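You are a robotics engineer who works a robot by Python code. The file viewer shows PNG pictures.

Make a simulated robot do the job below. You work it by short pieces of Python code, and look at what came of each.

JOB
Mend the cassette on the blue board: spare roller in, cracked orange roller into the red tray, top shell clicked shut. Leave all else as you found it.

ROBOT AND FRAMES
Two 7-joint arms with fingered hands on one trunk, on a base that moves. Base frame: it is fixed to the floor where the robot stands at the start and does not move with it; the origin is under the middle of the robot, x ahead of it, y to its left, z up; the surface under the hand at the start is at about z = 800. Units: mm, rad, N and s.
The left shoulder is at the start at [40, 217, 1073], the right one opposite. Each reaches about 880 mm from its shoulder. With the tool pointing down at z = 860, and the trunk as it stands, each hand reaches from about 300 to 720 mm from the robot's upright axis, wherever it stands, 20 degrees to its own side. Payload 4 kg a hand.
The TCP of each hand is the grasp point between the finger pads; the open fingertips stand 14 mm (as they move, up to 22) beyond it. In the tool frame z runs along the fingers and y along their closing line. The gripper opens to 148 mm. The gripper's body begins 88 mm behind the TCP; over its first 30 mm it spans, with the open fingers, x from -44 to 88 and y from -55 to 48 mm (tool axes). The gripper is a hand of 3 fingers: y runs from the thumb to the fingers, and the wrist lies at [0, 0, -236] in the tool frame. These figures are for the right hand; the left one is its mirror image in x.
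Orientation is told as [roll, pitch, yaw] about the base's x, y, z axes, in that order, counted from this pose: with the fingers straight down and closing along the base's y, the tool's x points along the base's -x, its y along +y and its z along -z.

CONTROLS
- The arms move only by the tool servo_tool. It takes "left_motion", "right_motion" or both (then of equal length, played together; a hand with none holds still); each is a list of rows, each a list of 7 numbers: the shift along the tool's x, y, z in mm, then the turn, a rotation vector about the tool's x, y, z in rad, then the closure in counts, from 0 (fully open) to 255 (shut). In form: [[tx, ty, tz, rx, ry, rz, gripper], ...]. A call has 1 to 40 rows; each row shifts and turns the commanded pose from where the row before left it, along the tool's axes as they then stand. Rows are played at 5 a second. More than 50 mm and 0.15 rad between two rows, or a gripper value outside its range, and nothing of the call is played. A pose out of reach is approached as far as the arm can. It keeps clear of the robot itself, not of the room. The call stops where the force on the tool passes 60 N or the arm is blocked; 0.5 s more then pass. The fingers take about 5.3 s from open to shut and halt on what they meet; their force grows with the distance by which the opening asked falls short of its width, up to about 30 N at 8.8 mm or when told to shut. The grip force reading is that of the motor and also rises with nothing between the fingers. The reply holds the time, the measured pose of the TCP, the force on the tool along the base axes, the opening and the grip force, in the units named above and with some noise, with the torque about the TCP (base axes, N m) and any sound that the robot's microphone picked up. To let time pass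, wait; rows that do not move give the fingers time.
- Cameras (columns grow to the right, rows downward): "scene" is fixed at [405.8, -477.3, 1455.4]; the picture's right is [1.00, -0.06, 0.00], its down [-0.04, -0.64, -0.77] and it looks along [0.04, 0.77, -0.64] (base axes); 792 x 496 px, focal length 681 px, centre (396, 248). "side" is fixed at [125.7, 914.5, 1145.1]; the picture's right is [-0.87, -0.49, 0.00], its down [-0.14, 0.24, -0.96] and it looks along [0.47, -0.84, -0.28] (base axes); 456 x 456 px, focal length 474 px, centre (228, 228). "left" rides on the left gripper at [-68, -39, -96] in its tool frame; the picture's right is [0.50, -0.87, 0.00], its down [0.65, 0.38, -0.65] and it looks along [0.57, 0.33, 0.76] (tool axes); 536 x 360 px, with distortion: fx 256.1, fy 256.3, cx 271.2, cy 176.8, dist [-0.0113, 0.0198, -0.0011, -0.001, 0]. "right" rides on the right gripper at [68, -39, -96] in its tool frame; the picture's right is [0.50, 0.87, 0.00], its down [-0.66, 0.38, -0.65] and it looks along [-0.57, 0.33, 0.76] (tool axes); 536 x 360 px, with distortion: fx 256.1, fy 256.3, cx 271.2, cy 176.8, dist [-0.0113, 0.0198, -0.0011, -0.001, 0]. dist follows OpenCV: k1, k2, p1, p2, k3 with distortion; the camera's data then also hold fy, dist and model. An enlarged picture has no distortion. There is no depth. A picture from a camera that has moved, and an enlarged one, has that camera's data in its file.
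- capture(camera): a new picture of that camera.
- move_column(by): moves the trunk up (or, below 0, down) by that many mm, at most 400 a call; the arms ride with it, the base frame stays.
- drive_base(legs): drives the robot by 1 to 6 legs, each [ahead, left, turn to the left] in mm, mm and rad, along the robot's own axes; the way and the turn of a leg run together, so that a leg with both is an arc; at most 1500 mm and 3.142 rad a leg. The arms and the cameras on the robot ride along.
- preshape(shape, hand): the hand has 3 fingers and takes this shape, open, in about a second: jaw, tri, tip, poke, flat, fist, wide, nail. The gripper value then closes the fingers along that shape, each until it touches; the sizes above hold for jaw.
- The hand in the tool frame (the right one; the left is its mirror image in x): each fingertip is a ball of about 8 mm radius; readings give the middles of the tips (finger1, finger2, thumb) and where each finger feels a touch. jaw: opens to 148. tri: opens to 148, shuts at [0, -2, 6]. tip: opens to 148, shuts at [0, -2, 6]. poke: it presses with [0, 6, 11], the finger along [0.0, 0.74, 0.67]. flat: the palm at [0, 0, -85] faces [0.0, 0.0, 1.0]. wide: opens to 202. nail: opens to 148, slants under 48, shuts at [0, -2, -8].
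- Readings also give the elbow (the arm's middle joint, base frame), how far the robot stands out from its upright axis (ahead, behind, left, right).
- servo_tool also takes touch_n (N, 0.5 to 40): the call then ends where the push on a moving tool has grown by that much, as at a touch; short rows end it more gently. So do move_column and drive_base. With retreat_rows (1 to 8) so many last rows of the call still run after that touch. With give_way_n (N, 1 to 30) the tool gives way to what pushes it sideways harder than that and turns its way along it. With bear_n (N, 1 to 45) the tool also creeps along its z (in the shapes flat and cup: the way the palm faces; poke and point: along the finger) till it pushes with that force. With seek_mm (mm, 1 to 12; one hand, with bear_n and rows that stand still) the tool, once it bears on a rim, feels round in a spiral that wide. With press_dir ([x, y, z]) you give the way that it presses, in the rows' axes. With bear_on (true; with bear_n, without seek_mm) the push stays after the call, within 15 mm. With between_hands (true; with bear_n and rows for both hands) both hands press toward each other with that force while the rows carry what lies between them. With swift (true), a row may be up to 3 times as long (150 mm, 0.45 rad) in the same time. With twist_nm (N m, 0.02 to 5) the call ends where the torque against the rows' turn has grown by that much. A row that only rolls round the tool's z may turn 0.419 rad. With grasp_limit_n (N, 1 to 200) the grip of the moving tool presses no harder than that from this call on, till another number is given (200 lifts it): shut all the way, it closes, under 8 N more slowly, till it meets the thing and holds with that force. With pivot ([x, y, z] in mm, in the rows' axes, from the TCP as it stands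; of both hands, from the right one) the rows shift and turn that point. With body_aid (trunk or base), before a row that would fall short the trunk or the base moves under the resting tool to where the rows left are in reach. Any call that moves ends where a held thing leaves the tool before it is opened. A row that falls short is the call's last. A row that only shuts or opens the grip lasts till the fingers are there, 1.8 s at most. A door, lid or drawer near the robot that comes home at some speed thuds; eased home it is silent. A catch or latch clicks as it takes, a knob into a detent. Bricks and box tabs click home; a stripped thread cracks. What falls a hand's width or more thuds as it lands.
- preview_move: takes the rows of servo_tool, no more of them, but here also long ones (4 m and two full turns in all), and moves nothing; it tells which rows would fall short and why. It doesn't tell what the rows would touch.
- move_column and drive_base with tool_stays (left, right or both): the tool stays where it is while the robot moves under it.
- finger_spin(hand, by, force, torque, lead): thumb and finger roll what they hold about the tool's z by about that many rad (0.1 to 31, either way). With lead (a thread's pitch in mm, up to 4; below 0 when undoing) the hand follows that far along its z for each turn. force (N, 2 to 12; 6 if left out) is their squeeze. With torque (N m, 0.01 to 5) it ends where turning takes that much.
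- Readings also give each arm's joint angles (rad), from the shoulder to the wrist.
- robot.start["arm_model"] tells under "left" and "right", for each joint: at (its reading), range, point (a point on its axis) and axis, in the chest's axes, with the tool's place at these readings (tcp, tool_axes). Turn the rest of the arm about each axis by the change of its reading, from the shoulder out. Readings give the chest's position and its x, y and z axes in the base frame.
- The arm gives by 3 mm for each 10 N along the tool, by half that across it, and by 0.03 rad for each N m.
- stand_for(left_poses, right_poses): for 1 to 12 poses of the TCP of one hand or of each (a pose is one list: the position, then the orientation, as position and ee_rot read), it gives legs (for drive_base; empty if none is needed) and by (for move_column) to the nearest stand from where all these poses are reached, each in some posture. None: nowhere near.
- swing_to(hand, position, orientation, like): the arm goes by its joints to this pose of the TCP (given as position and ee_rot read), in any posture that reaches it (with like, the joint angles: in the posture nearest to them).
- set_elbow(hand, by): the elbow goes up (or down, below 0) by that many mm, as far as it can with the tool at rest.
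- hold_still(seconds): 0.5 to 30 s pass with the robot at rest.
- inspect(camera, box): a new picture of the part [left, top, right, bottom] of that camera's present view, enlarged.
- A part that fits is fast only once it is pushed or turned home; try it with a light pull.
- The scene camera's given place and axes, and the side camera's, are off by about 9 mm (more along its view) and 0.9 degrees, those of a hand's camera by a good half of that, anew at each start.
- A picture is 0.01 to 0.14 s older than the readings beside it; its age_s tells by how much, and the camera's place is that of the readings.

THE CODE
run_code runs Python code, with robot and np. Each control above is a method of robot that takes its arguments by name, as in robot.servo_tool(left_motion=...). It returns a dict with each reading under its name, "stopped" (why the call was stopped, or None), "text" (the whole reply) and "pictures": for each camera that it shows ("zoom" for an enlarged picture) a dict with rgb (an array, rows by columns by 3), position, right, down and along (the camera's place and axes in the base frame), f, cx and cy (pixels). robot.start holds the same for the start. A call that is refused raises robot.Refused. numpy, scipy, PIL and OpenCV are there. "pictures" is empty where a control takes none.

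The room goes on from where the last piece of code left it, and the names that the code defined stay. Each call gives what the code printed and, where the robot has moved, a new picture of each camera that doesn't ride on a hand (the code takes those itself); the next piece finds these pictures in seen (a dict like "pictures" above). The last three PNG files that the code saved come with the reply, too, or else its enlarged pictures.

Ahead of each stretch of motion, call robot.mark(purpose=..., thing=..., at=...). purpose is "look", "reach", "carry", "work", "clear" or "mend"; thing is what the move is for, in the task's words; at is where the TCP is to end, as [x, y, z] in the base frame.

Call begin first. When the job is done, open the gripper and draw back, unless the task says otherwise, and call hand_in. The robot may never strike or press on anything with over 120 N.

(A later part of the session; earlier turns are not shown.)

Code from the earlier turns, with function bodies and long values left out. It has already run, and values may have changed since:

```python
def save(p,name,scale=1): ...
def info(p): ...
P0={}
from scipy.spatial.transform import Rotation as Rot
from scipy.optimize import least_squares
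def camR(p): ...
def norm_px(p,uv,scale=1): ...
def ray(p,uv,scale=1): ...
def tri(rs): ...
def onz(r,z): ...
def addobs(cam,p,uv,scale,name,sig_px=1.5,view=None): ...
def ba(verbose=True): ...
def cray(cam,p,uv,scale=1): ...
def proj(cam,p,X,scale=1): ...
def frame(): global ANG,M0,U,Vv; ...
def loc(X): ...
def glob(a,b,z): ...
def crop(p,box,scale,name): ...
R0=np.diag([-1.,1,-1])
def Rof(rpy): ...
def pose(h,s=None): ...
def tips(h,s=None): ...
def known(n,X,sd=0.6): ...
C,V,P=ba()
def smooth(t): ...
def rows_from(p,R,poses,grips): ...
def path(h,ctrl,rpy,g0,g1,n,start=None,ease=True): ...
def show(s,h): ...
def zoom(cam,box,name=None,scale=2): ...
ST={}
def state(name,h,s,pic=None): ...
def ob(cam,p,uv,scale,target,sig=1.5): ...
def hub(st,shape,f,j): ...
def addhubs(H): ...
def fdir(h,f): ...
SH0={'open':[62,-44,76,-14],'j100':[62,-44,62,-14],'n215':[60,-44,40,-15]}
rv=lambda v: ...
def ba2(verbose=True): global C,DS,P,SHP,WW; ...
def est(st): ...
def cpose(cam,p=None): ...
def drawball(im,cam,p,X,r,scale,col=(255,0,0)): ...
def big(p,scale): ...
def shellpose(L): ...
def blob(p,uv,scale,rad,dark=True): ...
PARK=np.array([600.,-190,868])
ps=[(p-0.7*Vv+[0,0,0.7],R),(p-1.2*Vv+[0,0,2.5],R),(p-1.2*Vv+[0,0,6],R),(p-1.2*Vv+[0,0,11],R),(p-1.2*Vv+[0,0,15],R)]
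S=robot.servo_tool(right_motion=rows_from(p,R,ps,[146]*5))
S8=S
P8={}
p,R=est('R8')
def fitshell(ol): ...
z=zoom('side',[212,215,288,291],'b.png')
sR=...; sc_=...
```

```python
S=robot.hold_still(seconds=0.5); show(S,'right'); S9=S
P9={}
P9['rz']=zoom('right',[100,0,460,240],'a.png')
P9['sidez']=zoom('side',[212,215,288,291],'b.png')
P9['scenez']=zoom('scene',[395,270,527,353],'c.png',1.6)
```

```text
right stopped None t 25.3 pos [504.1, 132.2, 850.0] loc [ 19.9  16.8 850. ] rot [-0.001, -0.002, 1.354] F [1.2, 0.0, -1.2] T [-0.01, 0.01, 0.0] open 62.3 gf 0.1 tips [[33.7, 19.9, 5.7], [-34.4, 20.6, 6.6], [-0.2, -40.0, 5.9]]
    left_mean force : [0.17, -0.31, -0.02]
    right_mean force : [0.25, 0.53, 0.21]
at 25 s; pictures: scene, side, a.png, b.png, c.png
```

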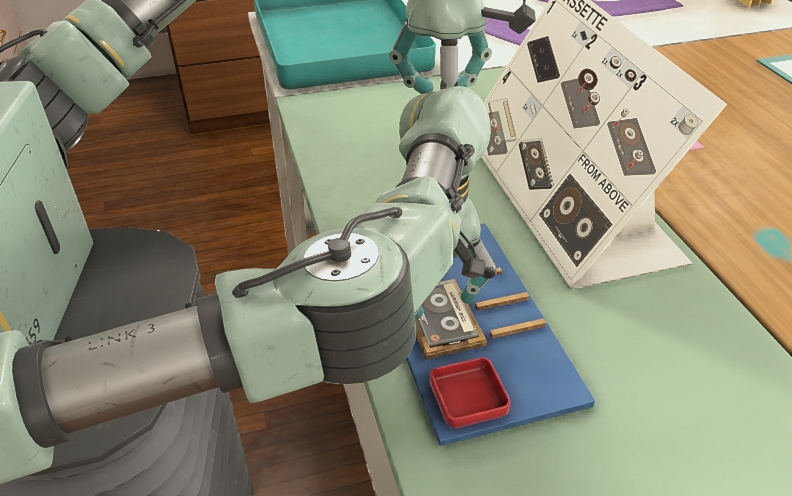

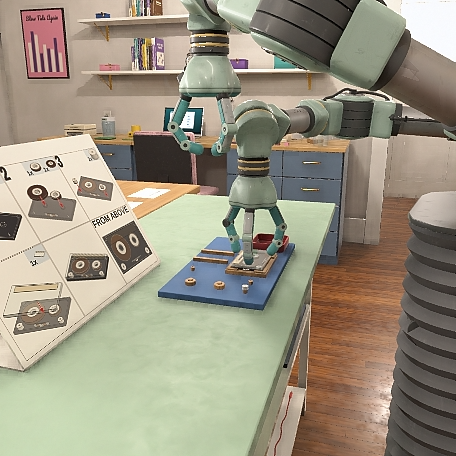

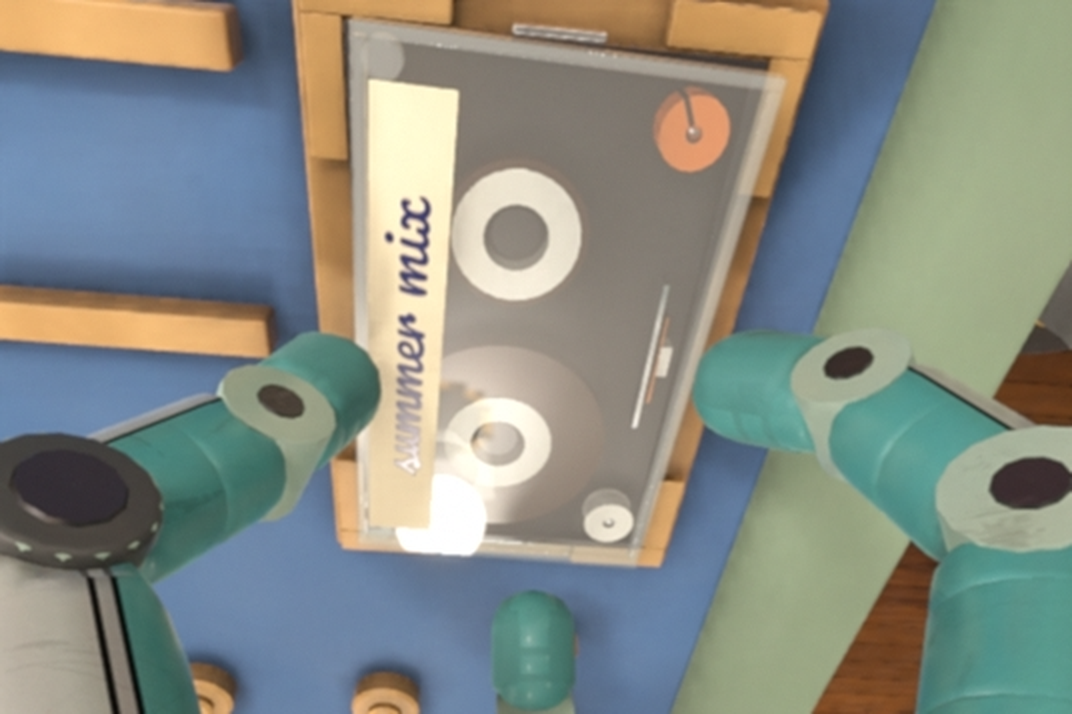

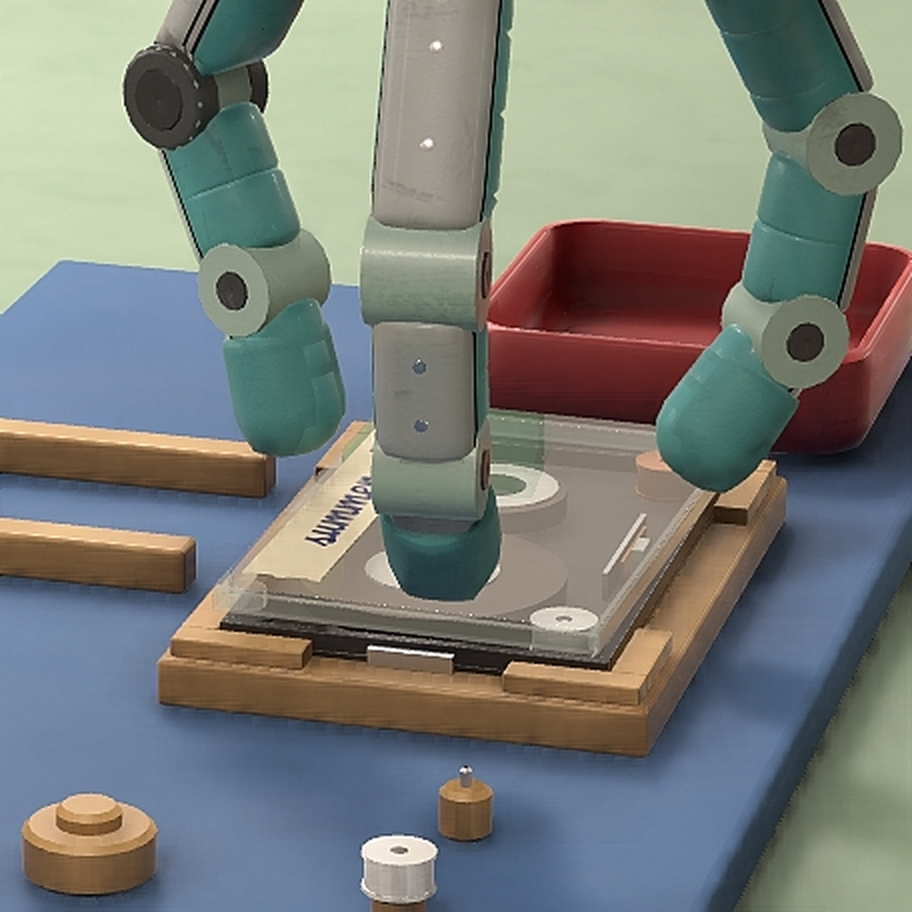

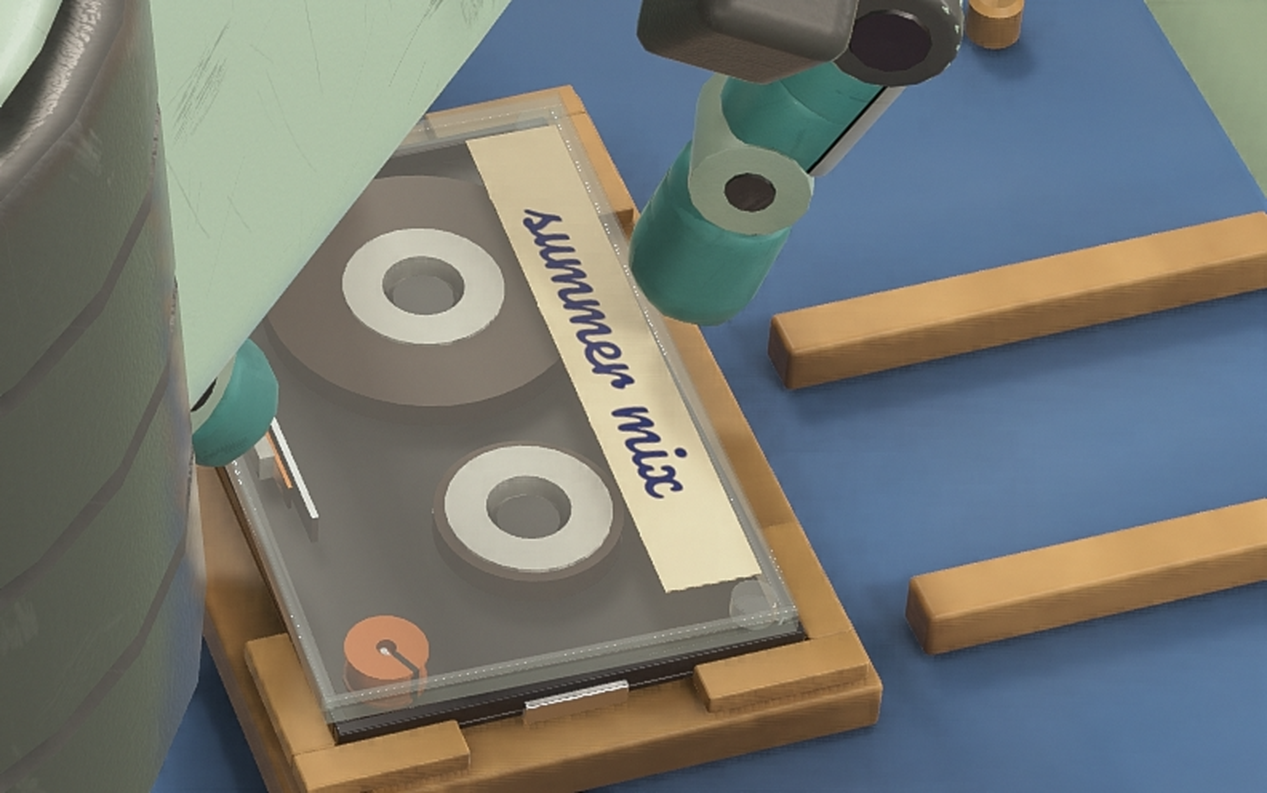

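```python
ST['R9']=ST['R8']; DS['R9']=DS['R8']
sc_,sR=fitshell([('L1','R8',P9['rz'],(459,91),2),('L2','R8',P9['rz'],(369,79),2),('L4','R8',P9['rz'],(370,525),2),('L3','R8',P9['rz'],(430,529),2),
('L1','scene',P9['scenez'],(665,592),1.6),('L2','scene',P9['scenez'],(762,574),1.6),('L4','scene',P9['scenez'],(555,125),1.6),('L3','scene',P9['scenez'],(467,141),1.6),
('L3','side',P9['sidez'],(322,583),2),('L4','side',P9['sidez'],(242,574),2)])
del ST['R9']
th=Rot.from_matrix(sR).as_rotvec()[2]
tgt=sc_+12.3*(rv([0,0,th])@U); tgt[2]=834.9
print(loc(tgt),th)
robot.mark(purpose='mend',thing='top shell',at=tgt.tolist())
p,R=est('R8'); Q=Rof([0,0,ANG+th+np.pi/3]); Qm=R@rv(0.5*Rot.from_matrix(R.T@Q).as_rotvec())
def atz(q,z): q=np.array(q,float); q[2]=z; return q
ps=[(atz((p+tgt)/2,848.5),Qm),(atz(tgt,846),Q),(atz(tgt,843),Q),(atz(tgt,839.5),Q),(atz(tgt,837),Q),(atz(tgt,835.6),Q),(tgt,Q),(tgt,Q),(tgt,Q)]
S=robot.servo_tool(right_motion=rows_from(p,R,ps,[136,127,121,121,121,121,121,121,121]),touch_n=4); show(S,'right'); S10=S
P10={}
P10['rz']=zoom('right',[100,0,460,240],'a.png')
P10['sidez']=zoom('side',[212,215,288,291],'b.png')
P10['scenez']=zoom('scene',[395,270,527,353],'c.png',1.6)
```

```text
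shell centre [2.220e+01 1.000e-01 8.305e+02] rot about a,b,z [-0.0013  0.0034 -0.0344] res [-1.5 -0.9 -1.1 -0.8 -0.6  1.2 -0.8  1.2 -0.6 -0.3 -2.2 -0.2 -0.5  0.4
 -1.2  1.9 -1.8 -1.   0.2  0.2]
[ 22.6  12.4 834.9] -0.03443353110278066
right stopped None t 27.2 pos [506.3, 129.6, 834.4] loc [ 21.5  13.8 834.4] rot [0.001, 0.002, 1.222] F [-0.2, 1.2, -0.4] T [0.02, 0.0, 0.0] open 77.3 gf 0.2 tips [[40.7, 23.8, 6.3], [-41.4, 23.1, 6.2], [-0.4, -46.4, 6.4]]
    left_mean force : [-0.29, 0.33, 0.16]
    right_mean force : [-0.09, -0.13, 0.14]
    right_touch : [[43.4, 19.6, 15.1], None, None]
    right joints allow a turn about the tool's z of : [2.269, -4.014]
at 27 s; pictures: scene, side, a.png, b.png, c.png
```

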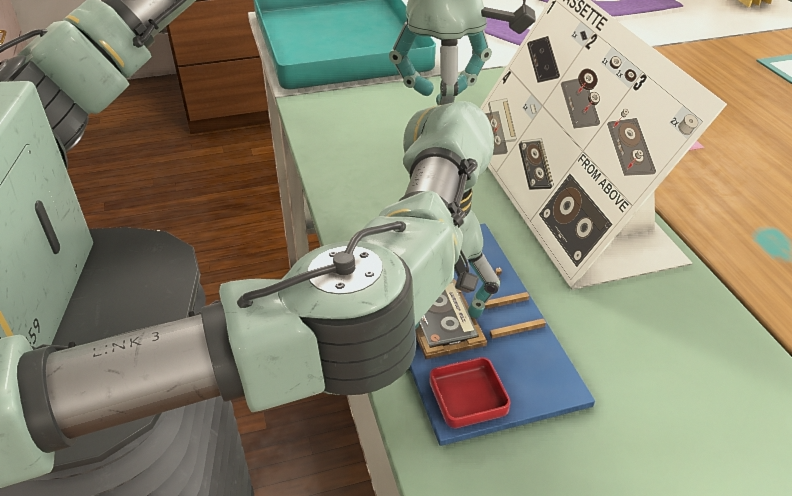

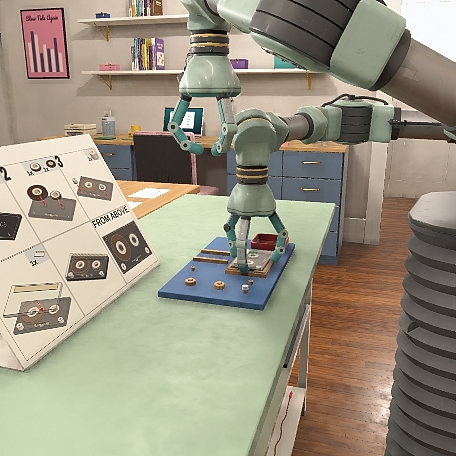

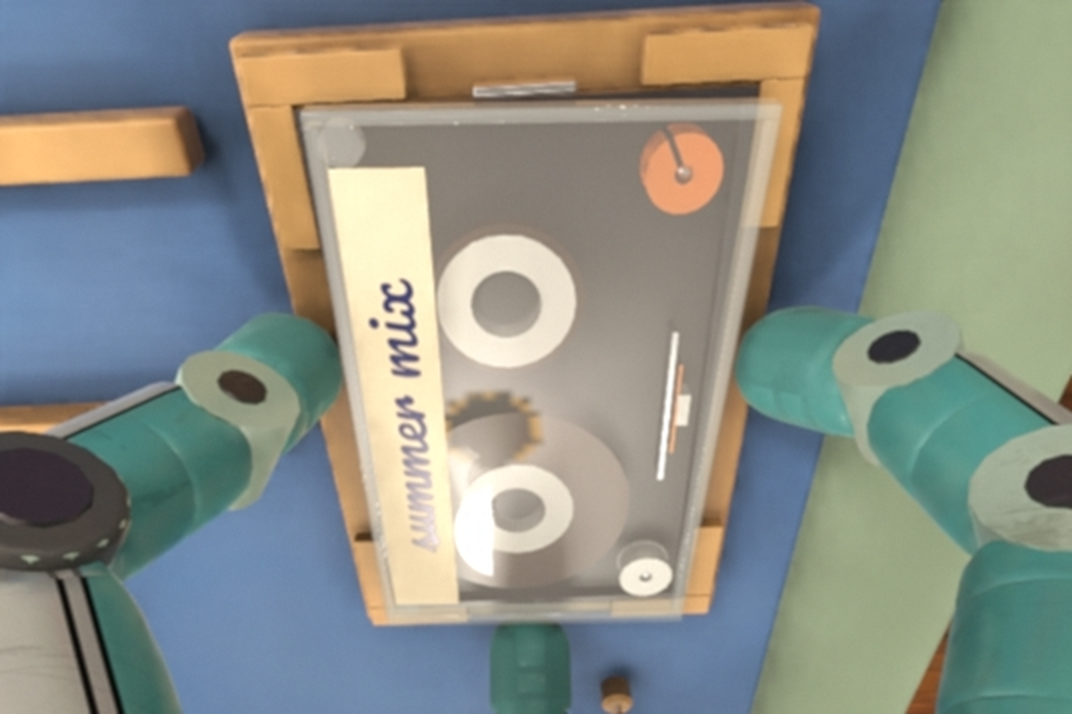

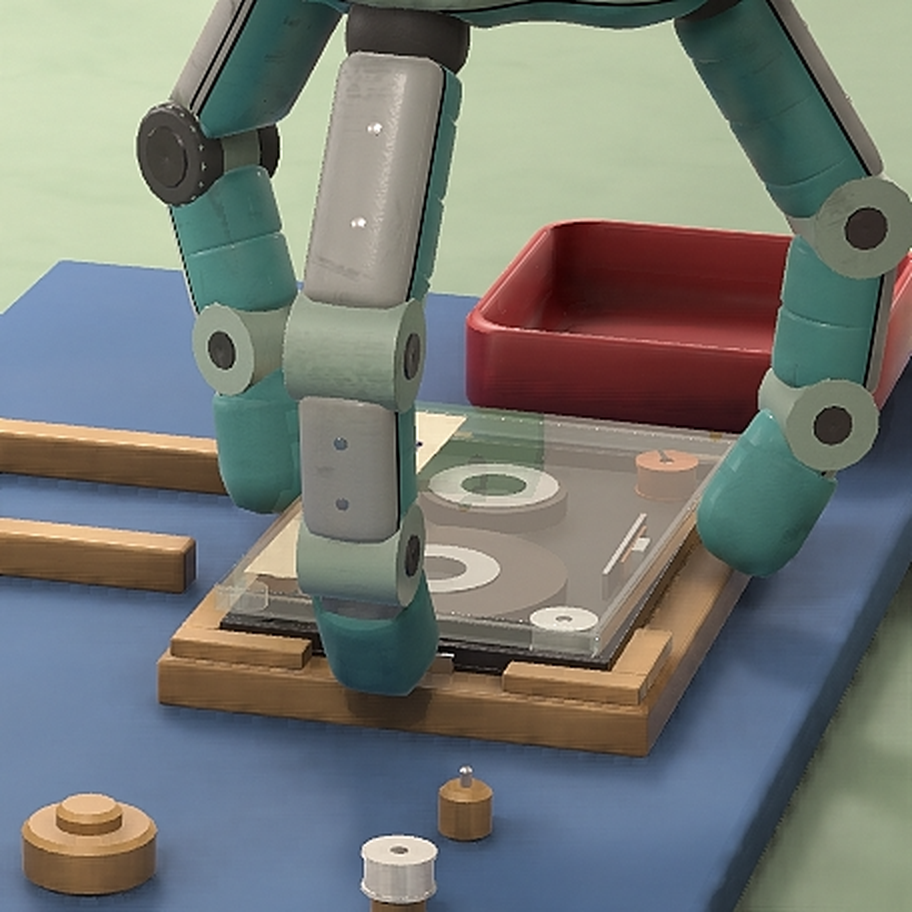

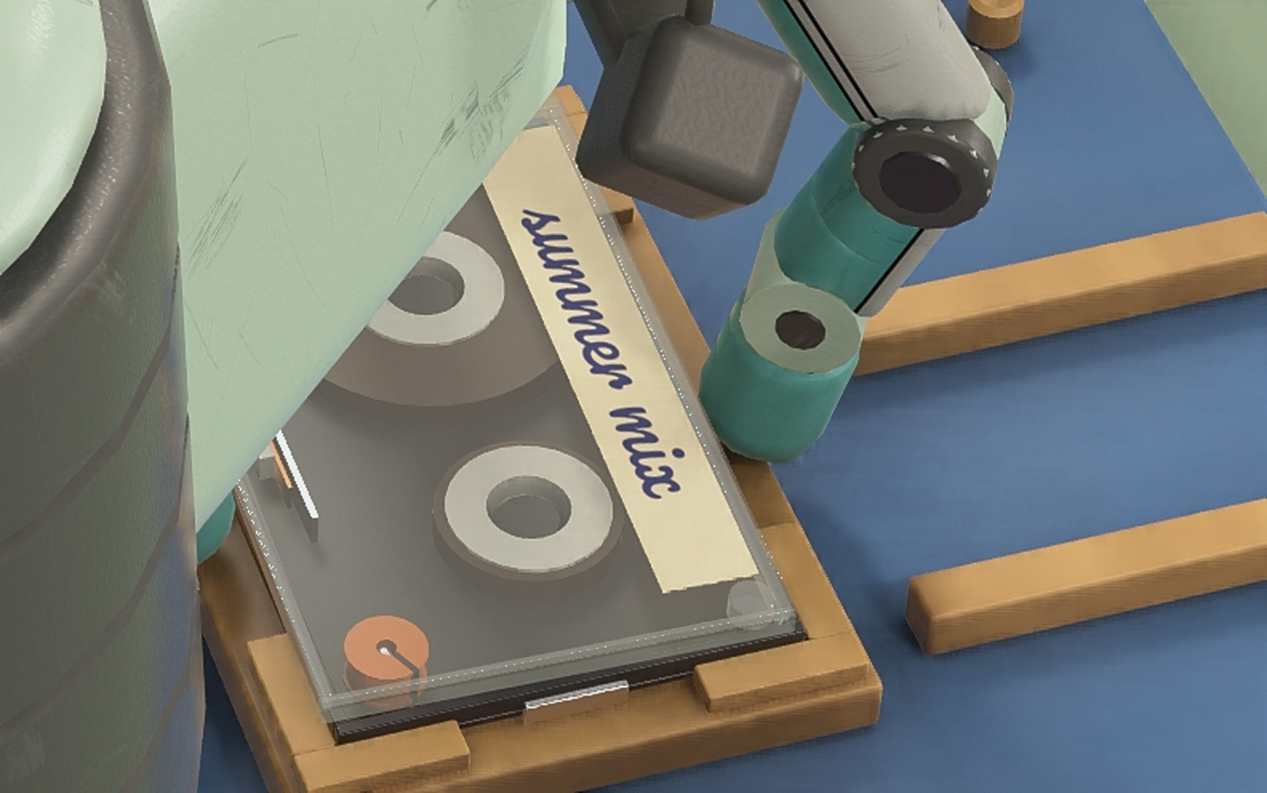

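```python
def handfit(st,ol,verbose=True):
    # ol: (cam,pic,uv,scale,target); target = point name or (shape,finger,joint) or 3-vector in tool frame
    h,p0,Q0,_=ST[st]
    def res(x):
        DS[st]=x; p,Q=est(st); r=[]
        for cam,pic,uv,sc,tg in ol:
            if isinstance(tg,str): X=P[tg]
            elif isinstance(tg,np.ndarray): X=p+Q@tg
            else:
                sh,f,j=tg; d=fdir(h,f); k=0 if j=='m' else 1; o=cpose(cam,pic)[0]; s_=SHP[sh] if isinstance(sh,str) else sh
                X=p+Q@(d*s_[2*k]+[0,0,s_[2*k+1]]); t=Q@np.array([-d[1],d[0],0]); X=X+t*np.sign(t@(o-X))*WW[k]
            r+=list((proj(cam,pic,X,sc)[0]-uv)/1.5)
        return np.r_[r,x[:3]/0.7,x[3:]/0.002]
    s=least_squares(res,np.zeros(6),x_scale=[1,1,1,.003,.003,.003]); DS[st]=s.x; p,Q=est(st)
    if verbose: print(st,np.round([(p-M0)@Vv,(p-M0)@U,p[2]],2),np.round(Rot.from_matrix(Q@R0).as_euler('xyz'),4),'res',np.round(s.fun,1))
    return p,Q
np.set_printoptions(suppress=True)
state('R10','right',S10,P10['rz'])
p,R=handfit('R10',[('R10',P10['rz'],(644,576),2,'W'),('R10',P10['rz'],(507,303),2,'Hs'),('R10',P10['rz'],(686,172),2,'O')])
up=float(np.clip(835.5-p[2],0.5,1.0))
d=R.T@(np.array([0,0,up]))
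rows=[list(map(float,d))+[0,0,0,121],[0,0,0,0,0,0,121]]+[[0,0,0,0,0,0,g] for g in (126,131,136,141,146,146,146,146)]
S=robot.servo_tool(right_motion=rows,grasp_limit_n=3); show(S,'right'); S11=S
P11={}
P11['rz']=zoom('right',[100,0,460,240],'a.png')
P11['sidez']=zoom('side',[212,215,288,291],'b.png')
P11['scenez']=zoom('scene',[395,270,527,353],'c.png',1.6)
```

```text
R10 [ 22.53  12.78 834.94] [0.0015 0.0009 1.2241] res [ 1.1  0.2 -0.7 -0.4 -0.3  0.1  0.7 -0.4  0.1  0.1  0.   0.5]
right stopped None t 29.5 pos [506.4, 129.7, 834.4] loc [ 21.6  13.9 834.4] rot [0.0, -0.001, 1.225] F [-0.5, 0.2, -0.6] T [-0.01, -0.06, 0.02] open 71.4 gf 2.9 tips [[37.9, 22.0, 6.2], [-36.9, 20.7, 6.4], [-0.4, -43.6, 6.3]]
    left_mean force : [0.06, -0.02, -0.03]
    right_mean force : [0.1, 0.25, 0.42]
    right_touch : [[35.5, 16.8, 6.4], [-31.7, 18.3, 5.9], [3.2, -39.5, 6.1]]
    right joints allow a turn about the tool's z of : [2.269, -4.014]
at 30 s; pictures: scene, side, a.png, b.png, c.png
```

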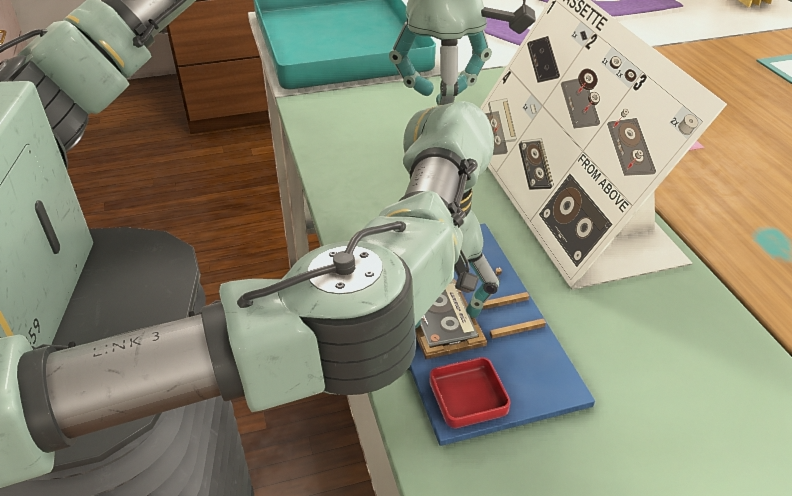

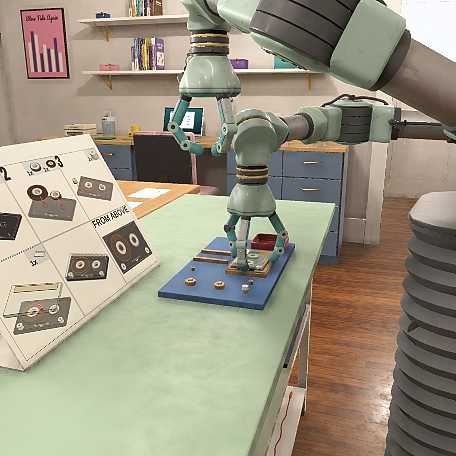

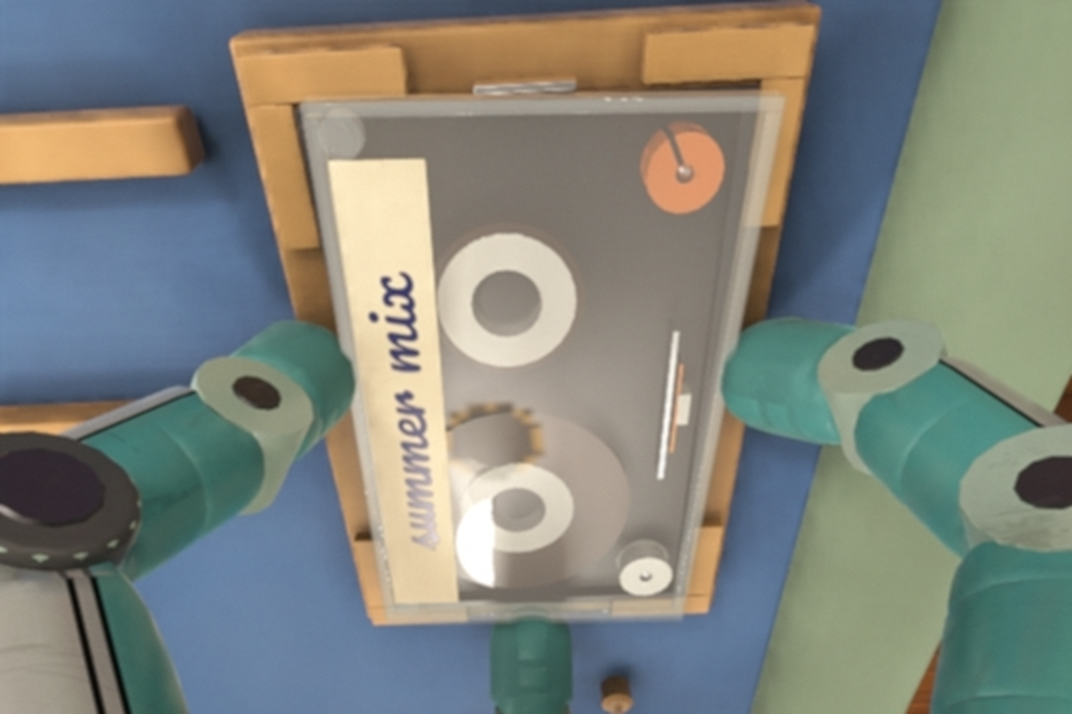

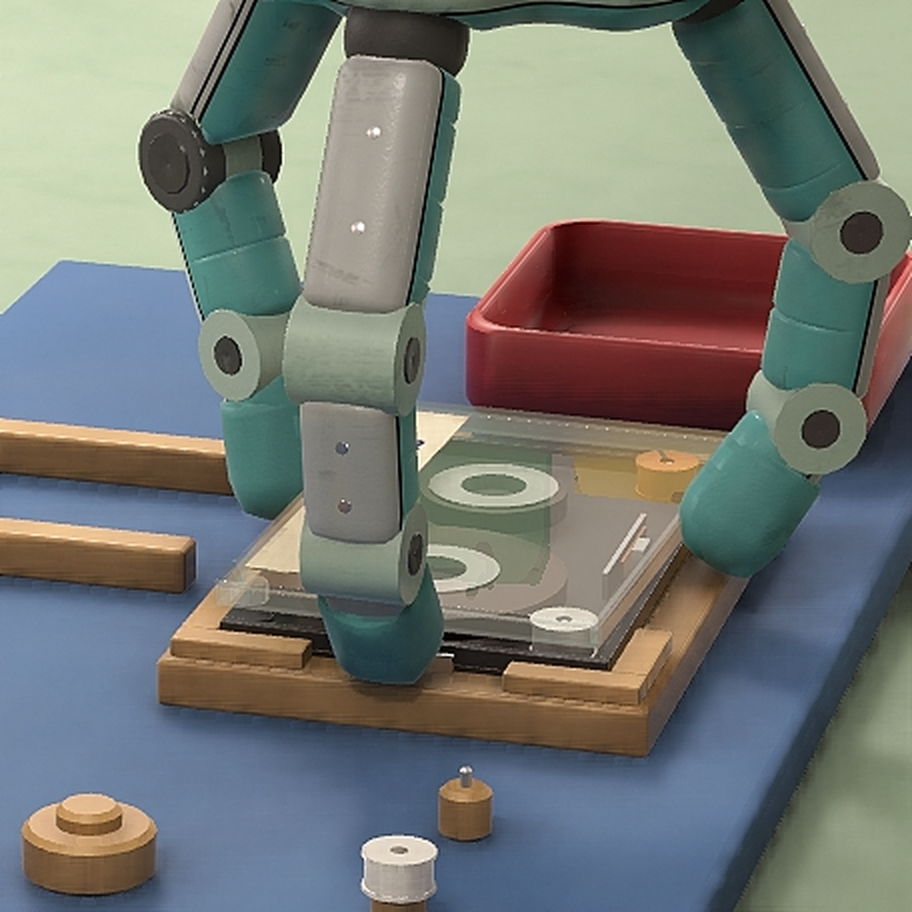

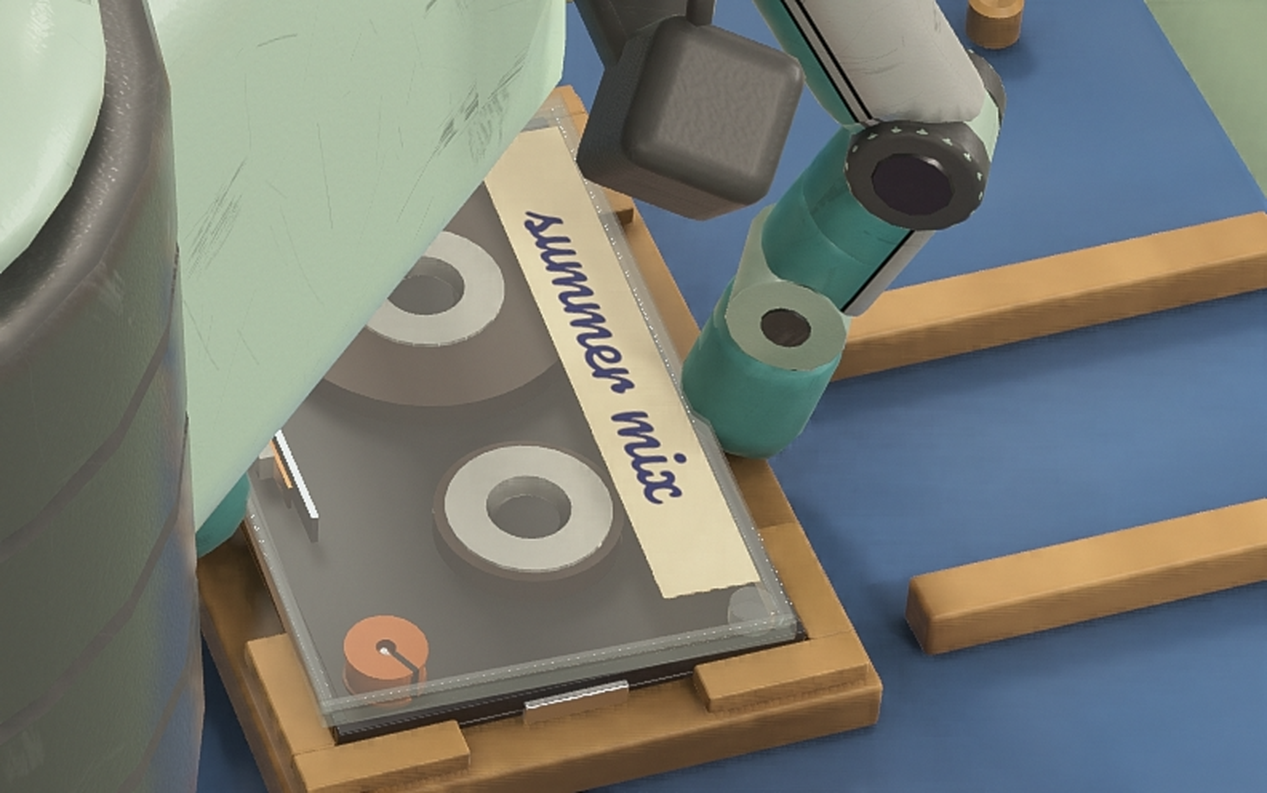

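```python
REST=glob(108,-18.3+13,831.5)
robot.mark(purpose='carry',thing='top shell',at=REST.tolist())
rows=[[0,0,-dz,0,0,0,146] for dz in (1.5,3,3.5,2,0,0)]
S=robot.servo_tool(right_motion=rows); show(S,'right'); S12=S
P12={}
P12['rz']=zoom('right',[100,0,460,240],'a.png')
P12['sidez']=zoom('side',[212,215,288,291],'b.png')
P12['scenez']=zoom('scene',[395,270,527,353],'c.png',1.6)
```

```text
right stopped None t 31.3 pos [507.0, 128.5, 845.5] loc [ 22.   12.6 845.5] rot [0.0, -0.001, 1.225] F [-0.1, 0.8, 0.3] T [-0.01, 0.0, -0.02] open 71.5 gf 3.4 tips [[37.9, 22.0, 6.2], [-37.0, 20.5, 4.9], [-0.4, -43.6, 6.3]]
    left_mean force : [-0.34, 0.3, -0.42]
    right_mean force : [0.33, 0.19, -0.57]
    right_touch : [[34.7, 17.3, 6.0], [-32.5, 17.3, 4.8], [3.0, -39.1, 5.9]]
    right joints allow a turn about the tool's z of : [2.269, -4.014]
at 31 s; pictures: scene, side, a.png, b.png, c.png
```

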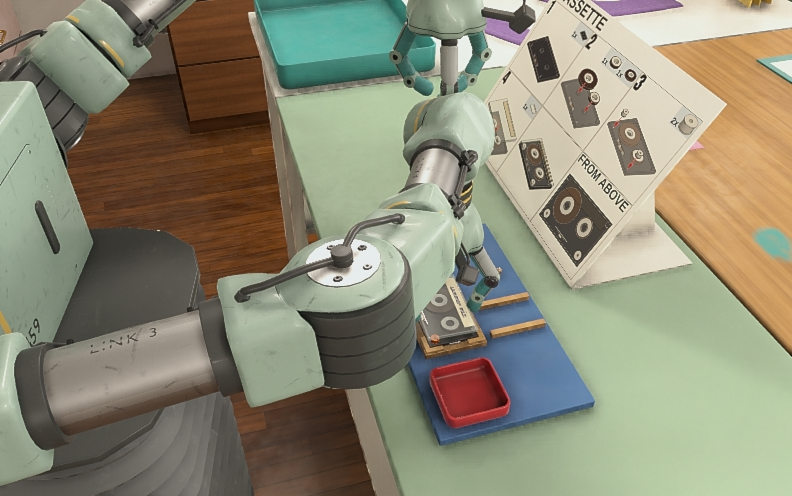

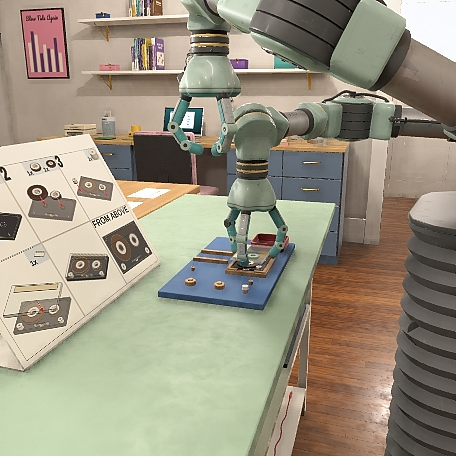

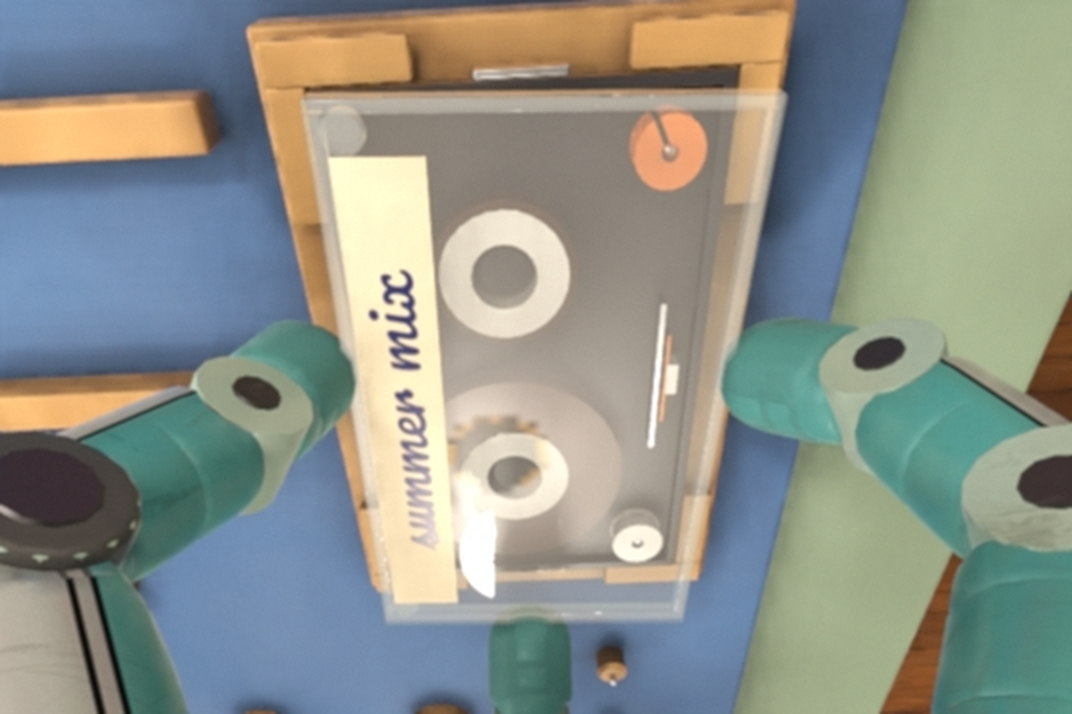

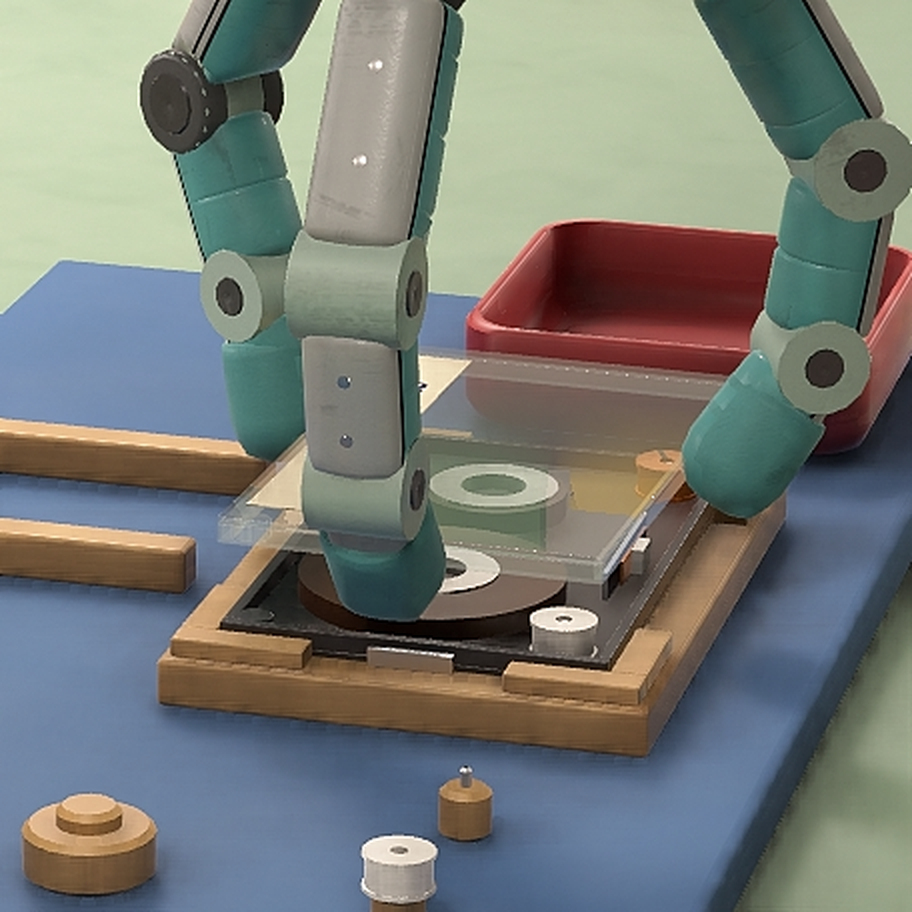

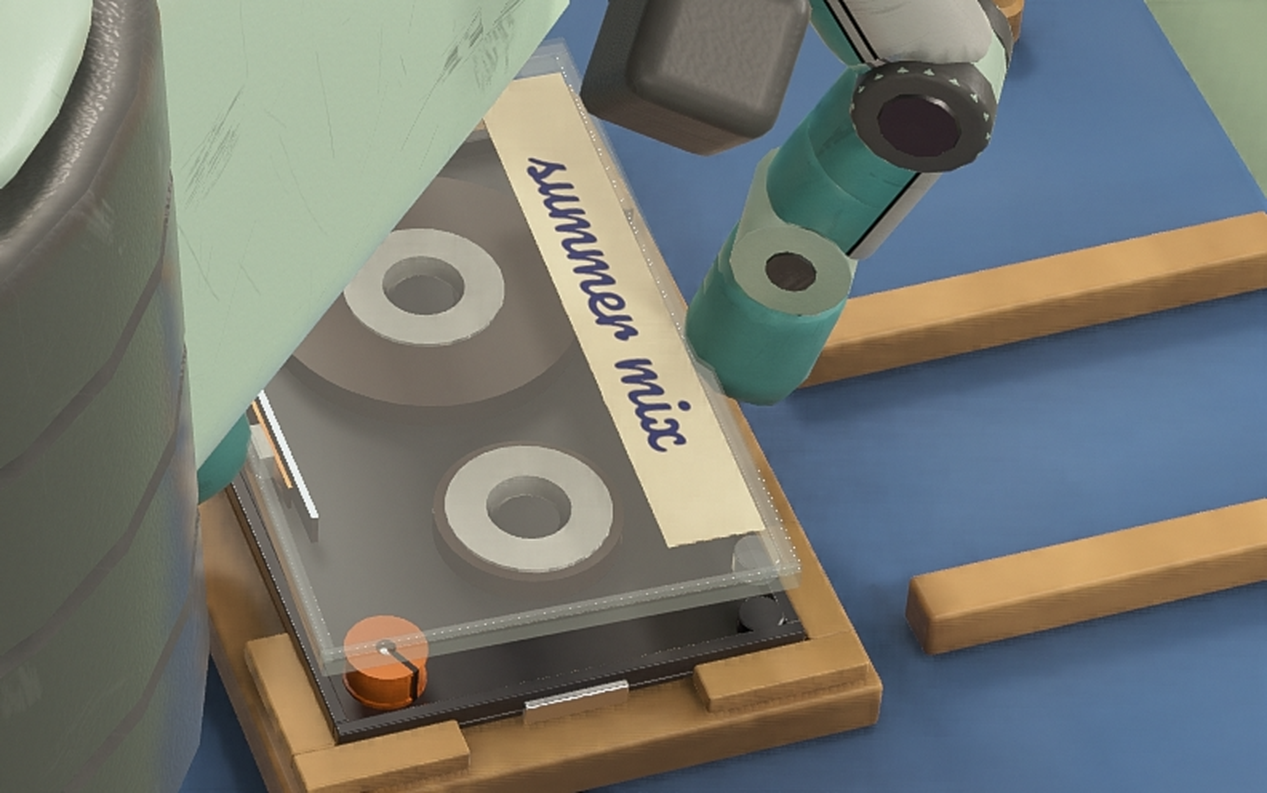

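```python
print('peg',loc(onz(cray('scene',P0['scene'],(499,270)),818)))
print('bar top',loc(tri([cray('scene',P9['scenez'],(790,349),1.6),cray('side',P9['sidez'],(195,538),2)])[0]),loc(onz(cray('scene',P9['scenez'],(792,388),1.6),812)),loc(onz(cray('scene',P9['scenez'],(930,654),1.6),812)),loc(onz(cray('scene',P0['scenez2'],(853,221),1.6),812)))
state('R12','right',S12,P12['rz'])
p,R=handfit('R12',[('R12',P12['rz'],(637,543),2,'W'),('R12',P12['rz'],(505,276),2,'Hs'),('R12',P12['rz'],(671,151),2,'O')])
REST=glob(112,0,829.3)
robot.mark(purpose='carry',thing='top shell',at=REST.tolist())
rows=path('right',[atz(p+0.15*(REST-p),862),atz(REST,868),atz(REST,858),atz(REST,835)],[0,0,ANG+np.pi/3],146,146,11,start=(p,R))
q,Q=p,R
for r_ in rows: q=q+Q@r_[:3]; Q=Q@rv(r_[3:6]); print(loc(q),end=' ')
rows+=[[0,0,2.0,0,0,0,146],[0,0,1.5,0,0,0,146],[0,0,1.0,0,0,0,146],[0,0,0.7,0,0,0,146],[0,0,0,0,0,0,146],[0,0,0,0,0,0,146]]
S=robot.servo_tool(right_motion=rows); show(S,'right'); S13=S
P13={}
P13['rz']=zoom('right',[100,0,460,240],'a.png')
P13['sidez']=zoom('side',[180,210,256,286],'b.png')
P13['scenez']=zoom('scene',[430,265,562,348],'c.png',1.6)
```

```text
peg [128.   61.1 818. ]
bar top [ 72.5   1.8 820.3] [ 73.7   2.2 812. ] [ 73.5 -47.9 812. ] [147.4 -47.2 812. ]
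R12 [ 22.2   12.92 845.16] [0.0013 0.0001 1.225 ] res [ 0.2  0.1 -0.7 -0.2  0.3  0.1  0.6 -0.1  0.2 -0.   0.   0.1]
[ 24.   12.7 847. ] [ 29.9  11.8 850.8] [ 39.6  10.4 854.6] [ 52.1   8.6 857.8] [ 66.4   6.6 860. ] [ 81.2   4.4 860.8] [ 95.5   2.4 859.4] [107.1   0.7 854. ] [111.6   0.1 844.6] [112.    0.  837.6] [112.  -0. 835.] right stopped None t 33.6 pos [584.7, 134.6, 858.5] loc [ 99.1   1.6 858.5] rot [-0.002, -0.002, 1.257] F [0.9, 0.1, 0.4] T [0.01, 0.0, 0.01] open 70.9 gf 3.1 tips [[37.9, 22.0, 6.2], [-37.0, 20.8, 6.1], [-0.4, -43.6, 6.3]]
    right_touch : [[34.9, 17.0, 5.9], [-32.5, 17.8, 6.2], [3.7, -38.9, 6.2]]
    right hand out of reach, approached as far as the arm can : row 8 (row 8: joint 2 at its end (1 is at the shoulder); short by 11.0 mm and 0.0 rad)
    right joints allow a turn about the tool's z of : [2.443, -3.491]
at 34 s; pictures: scene, side, a.png, b.png, c.png
```

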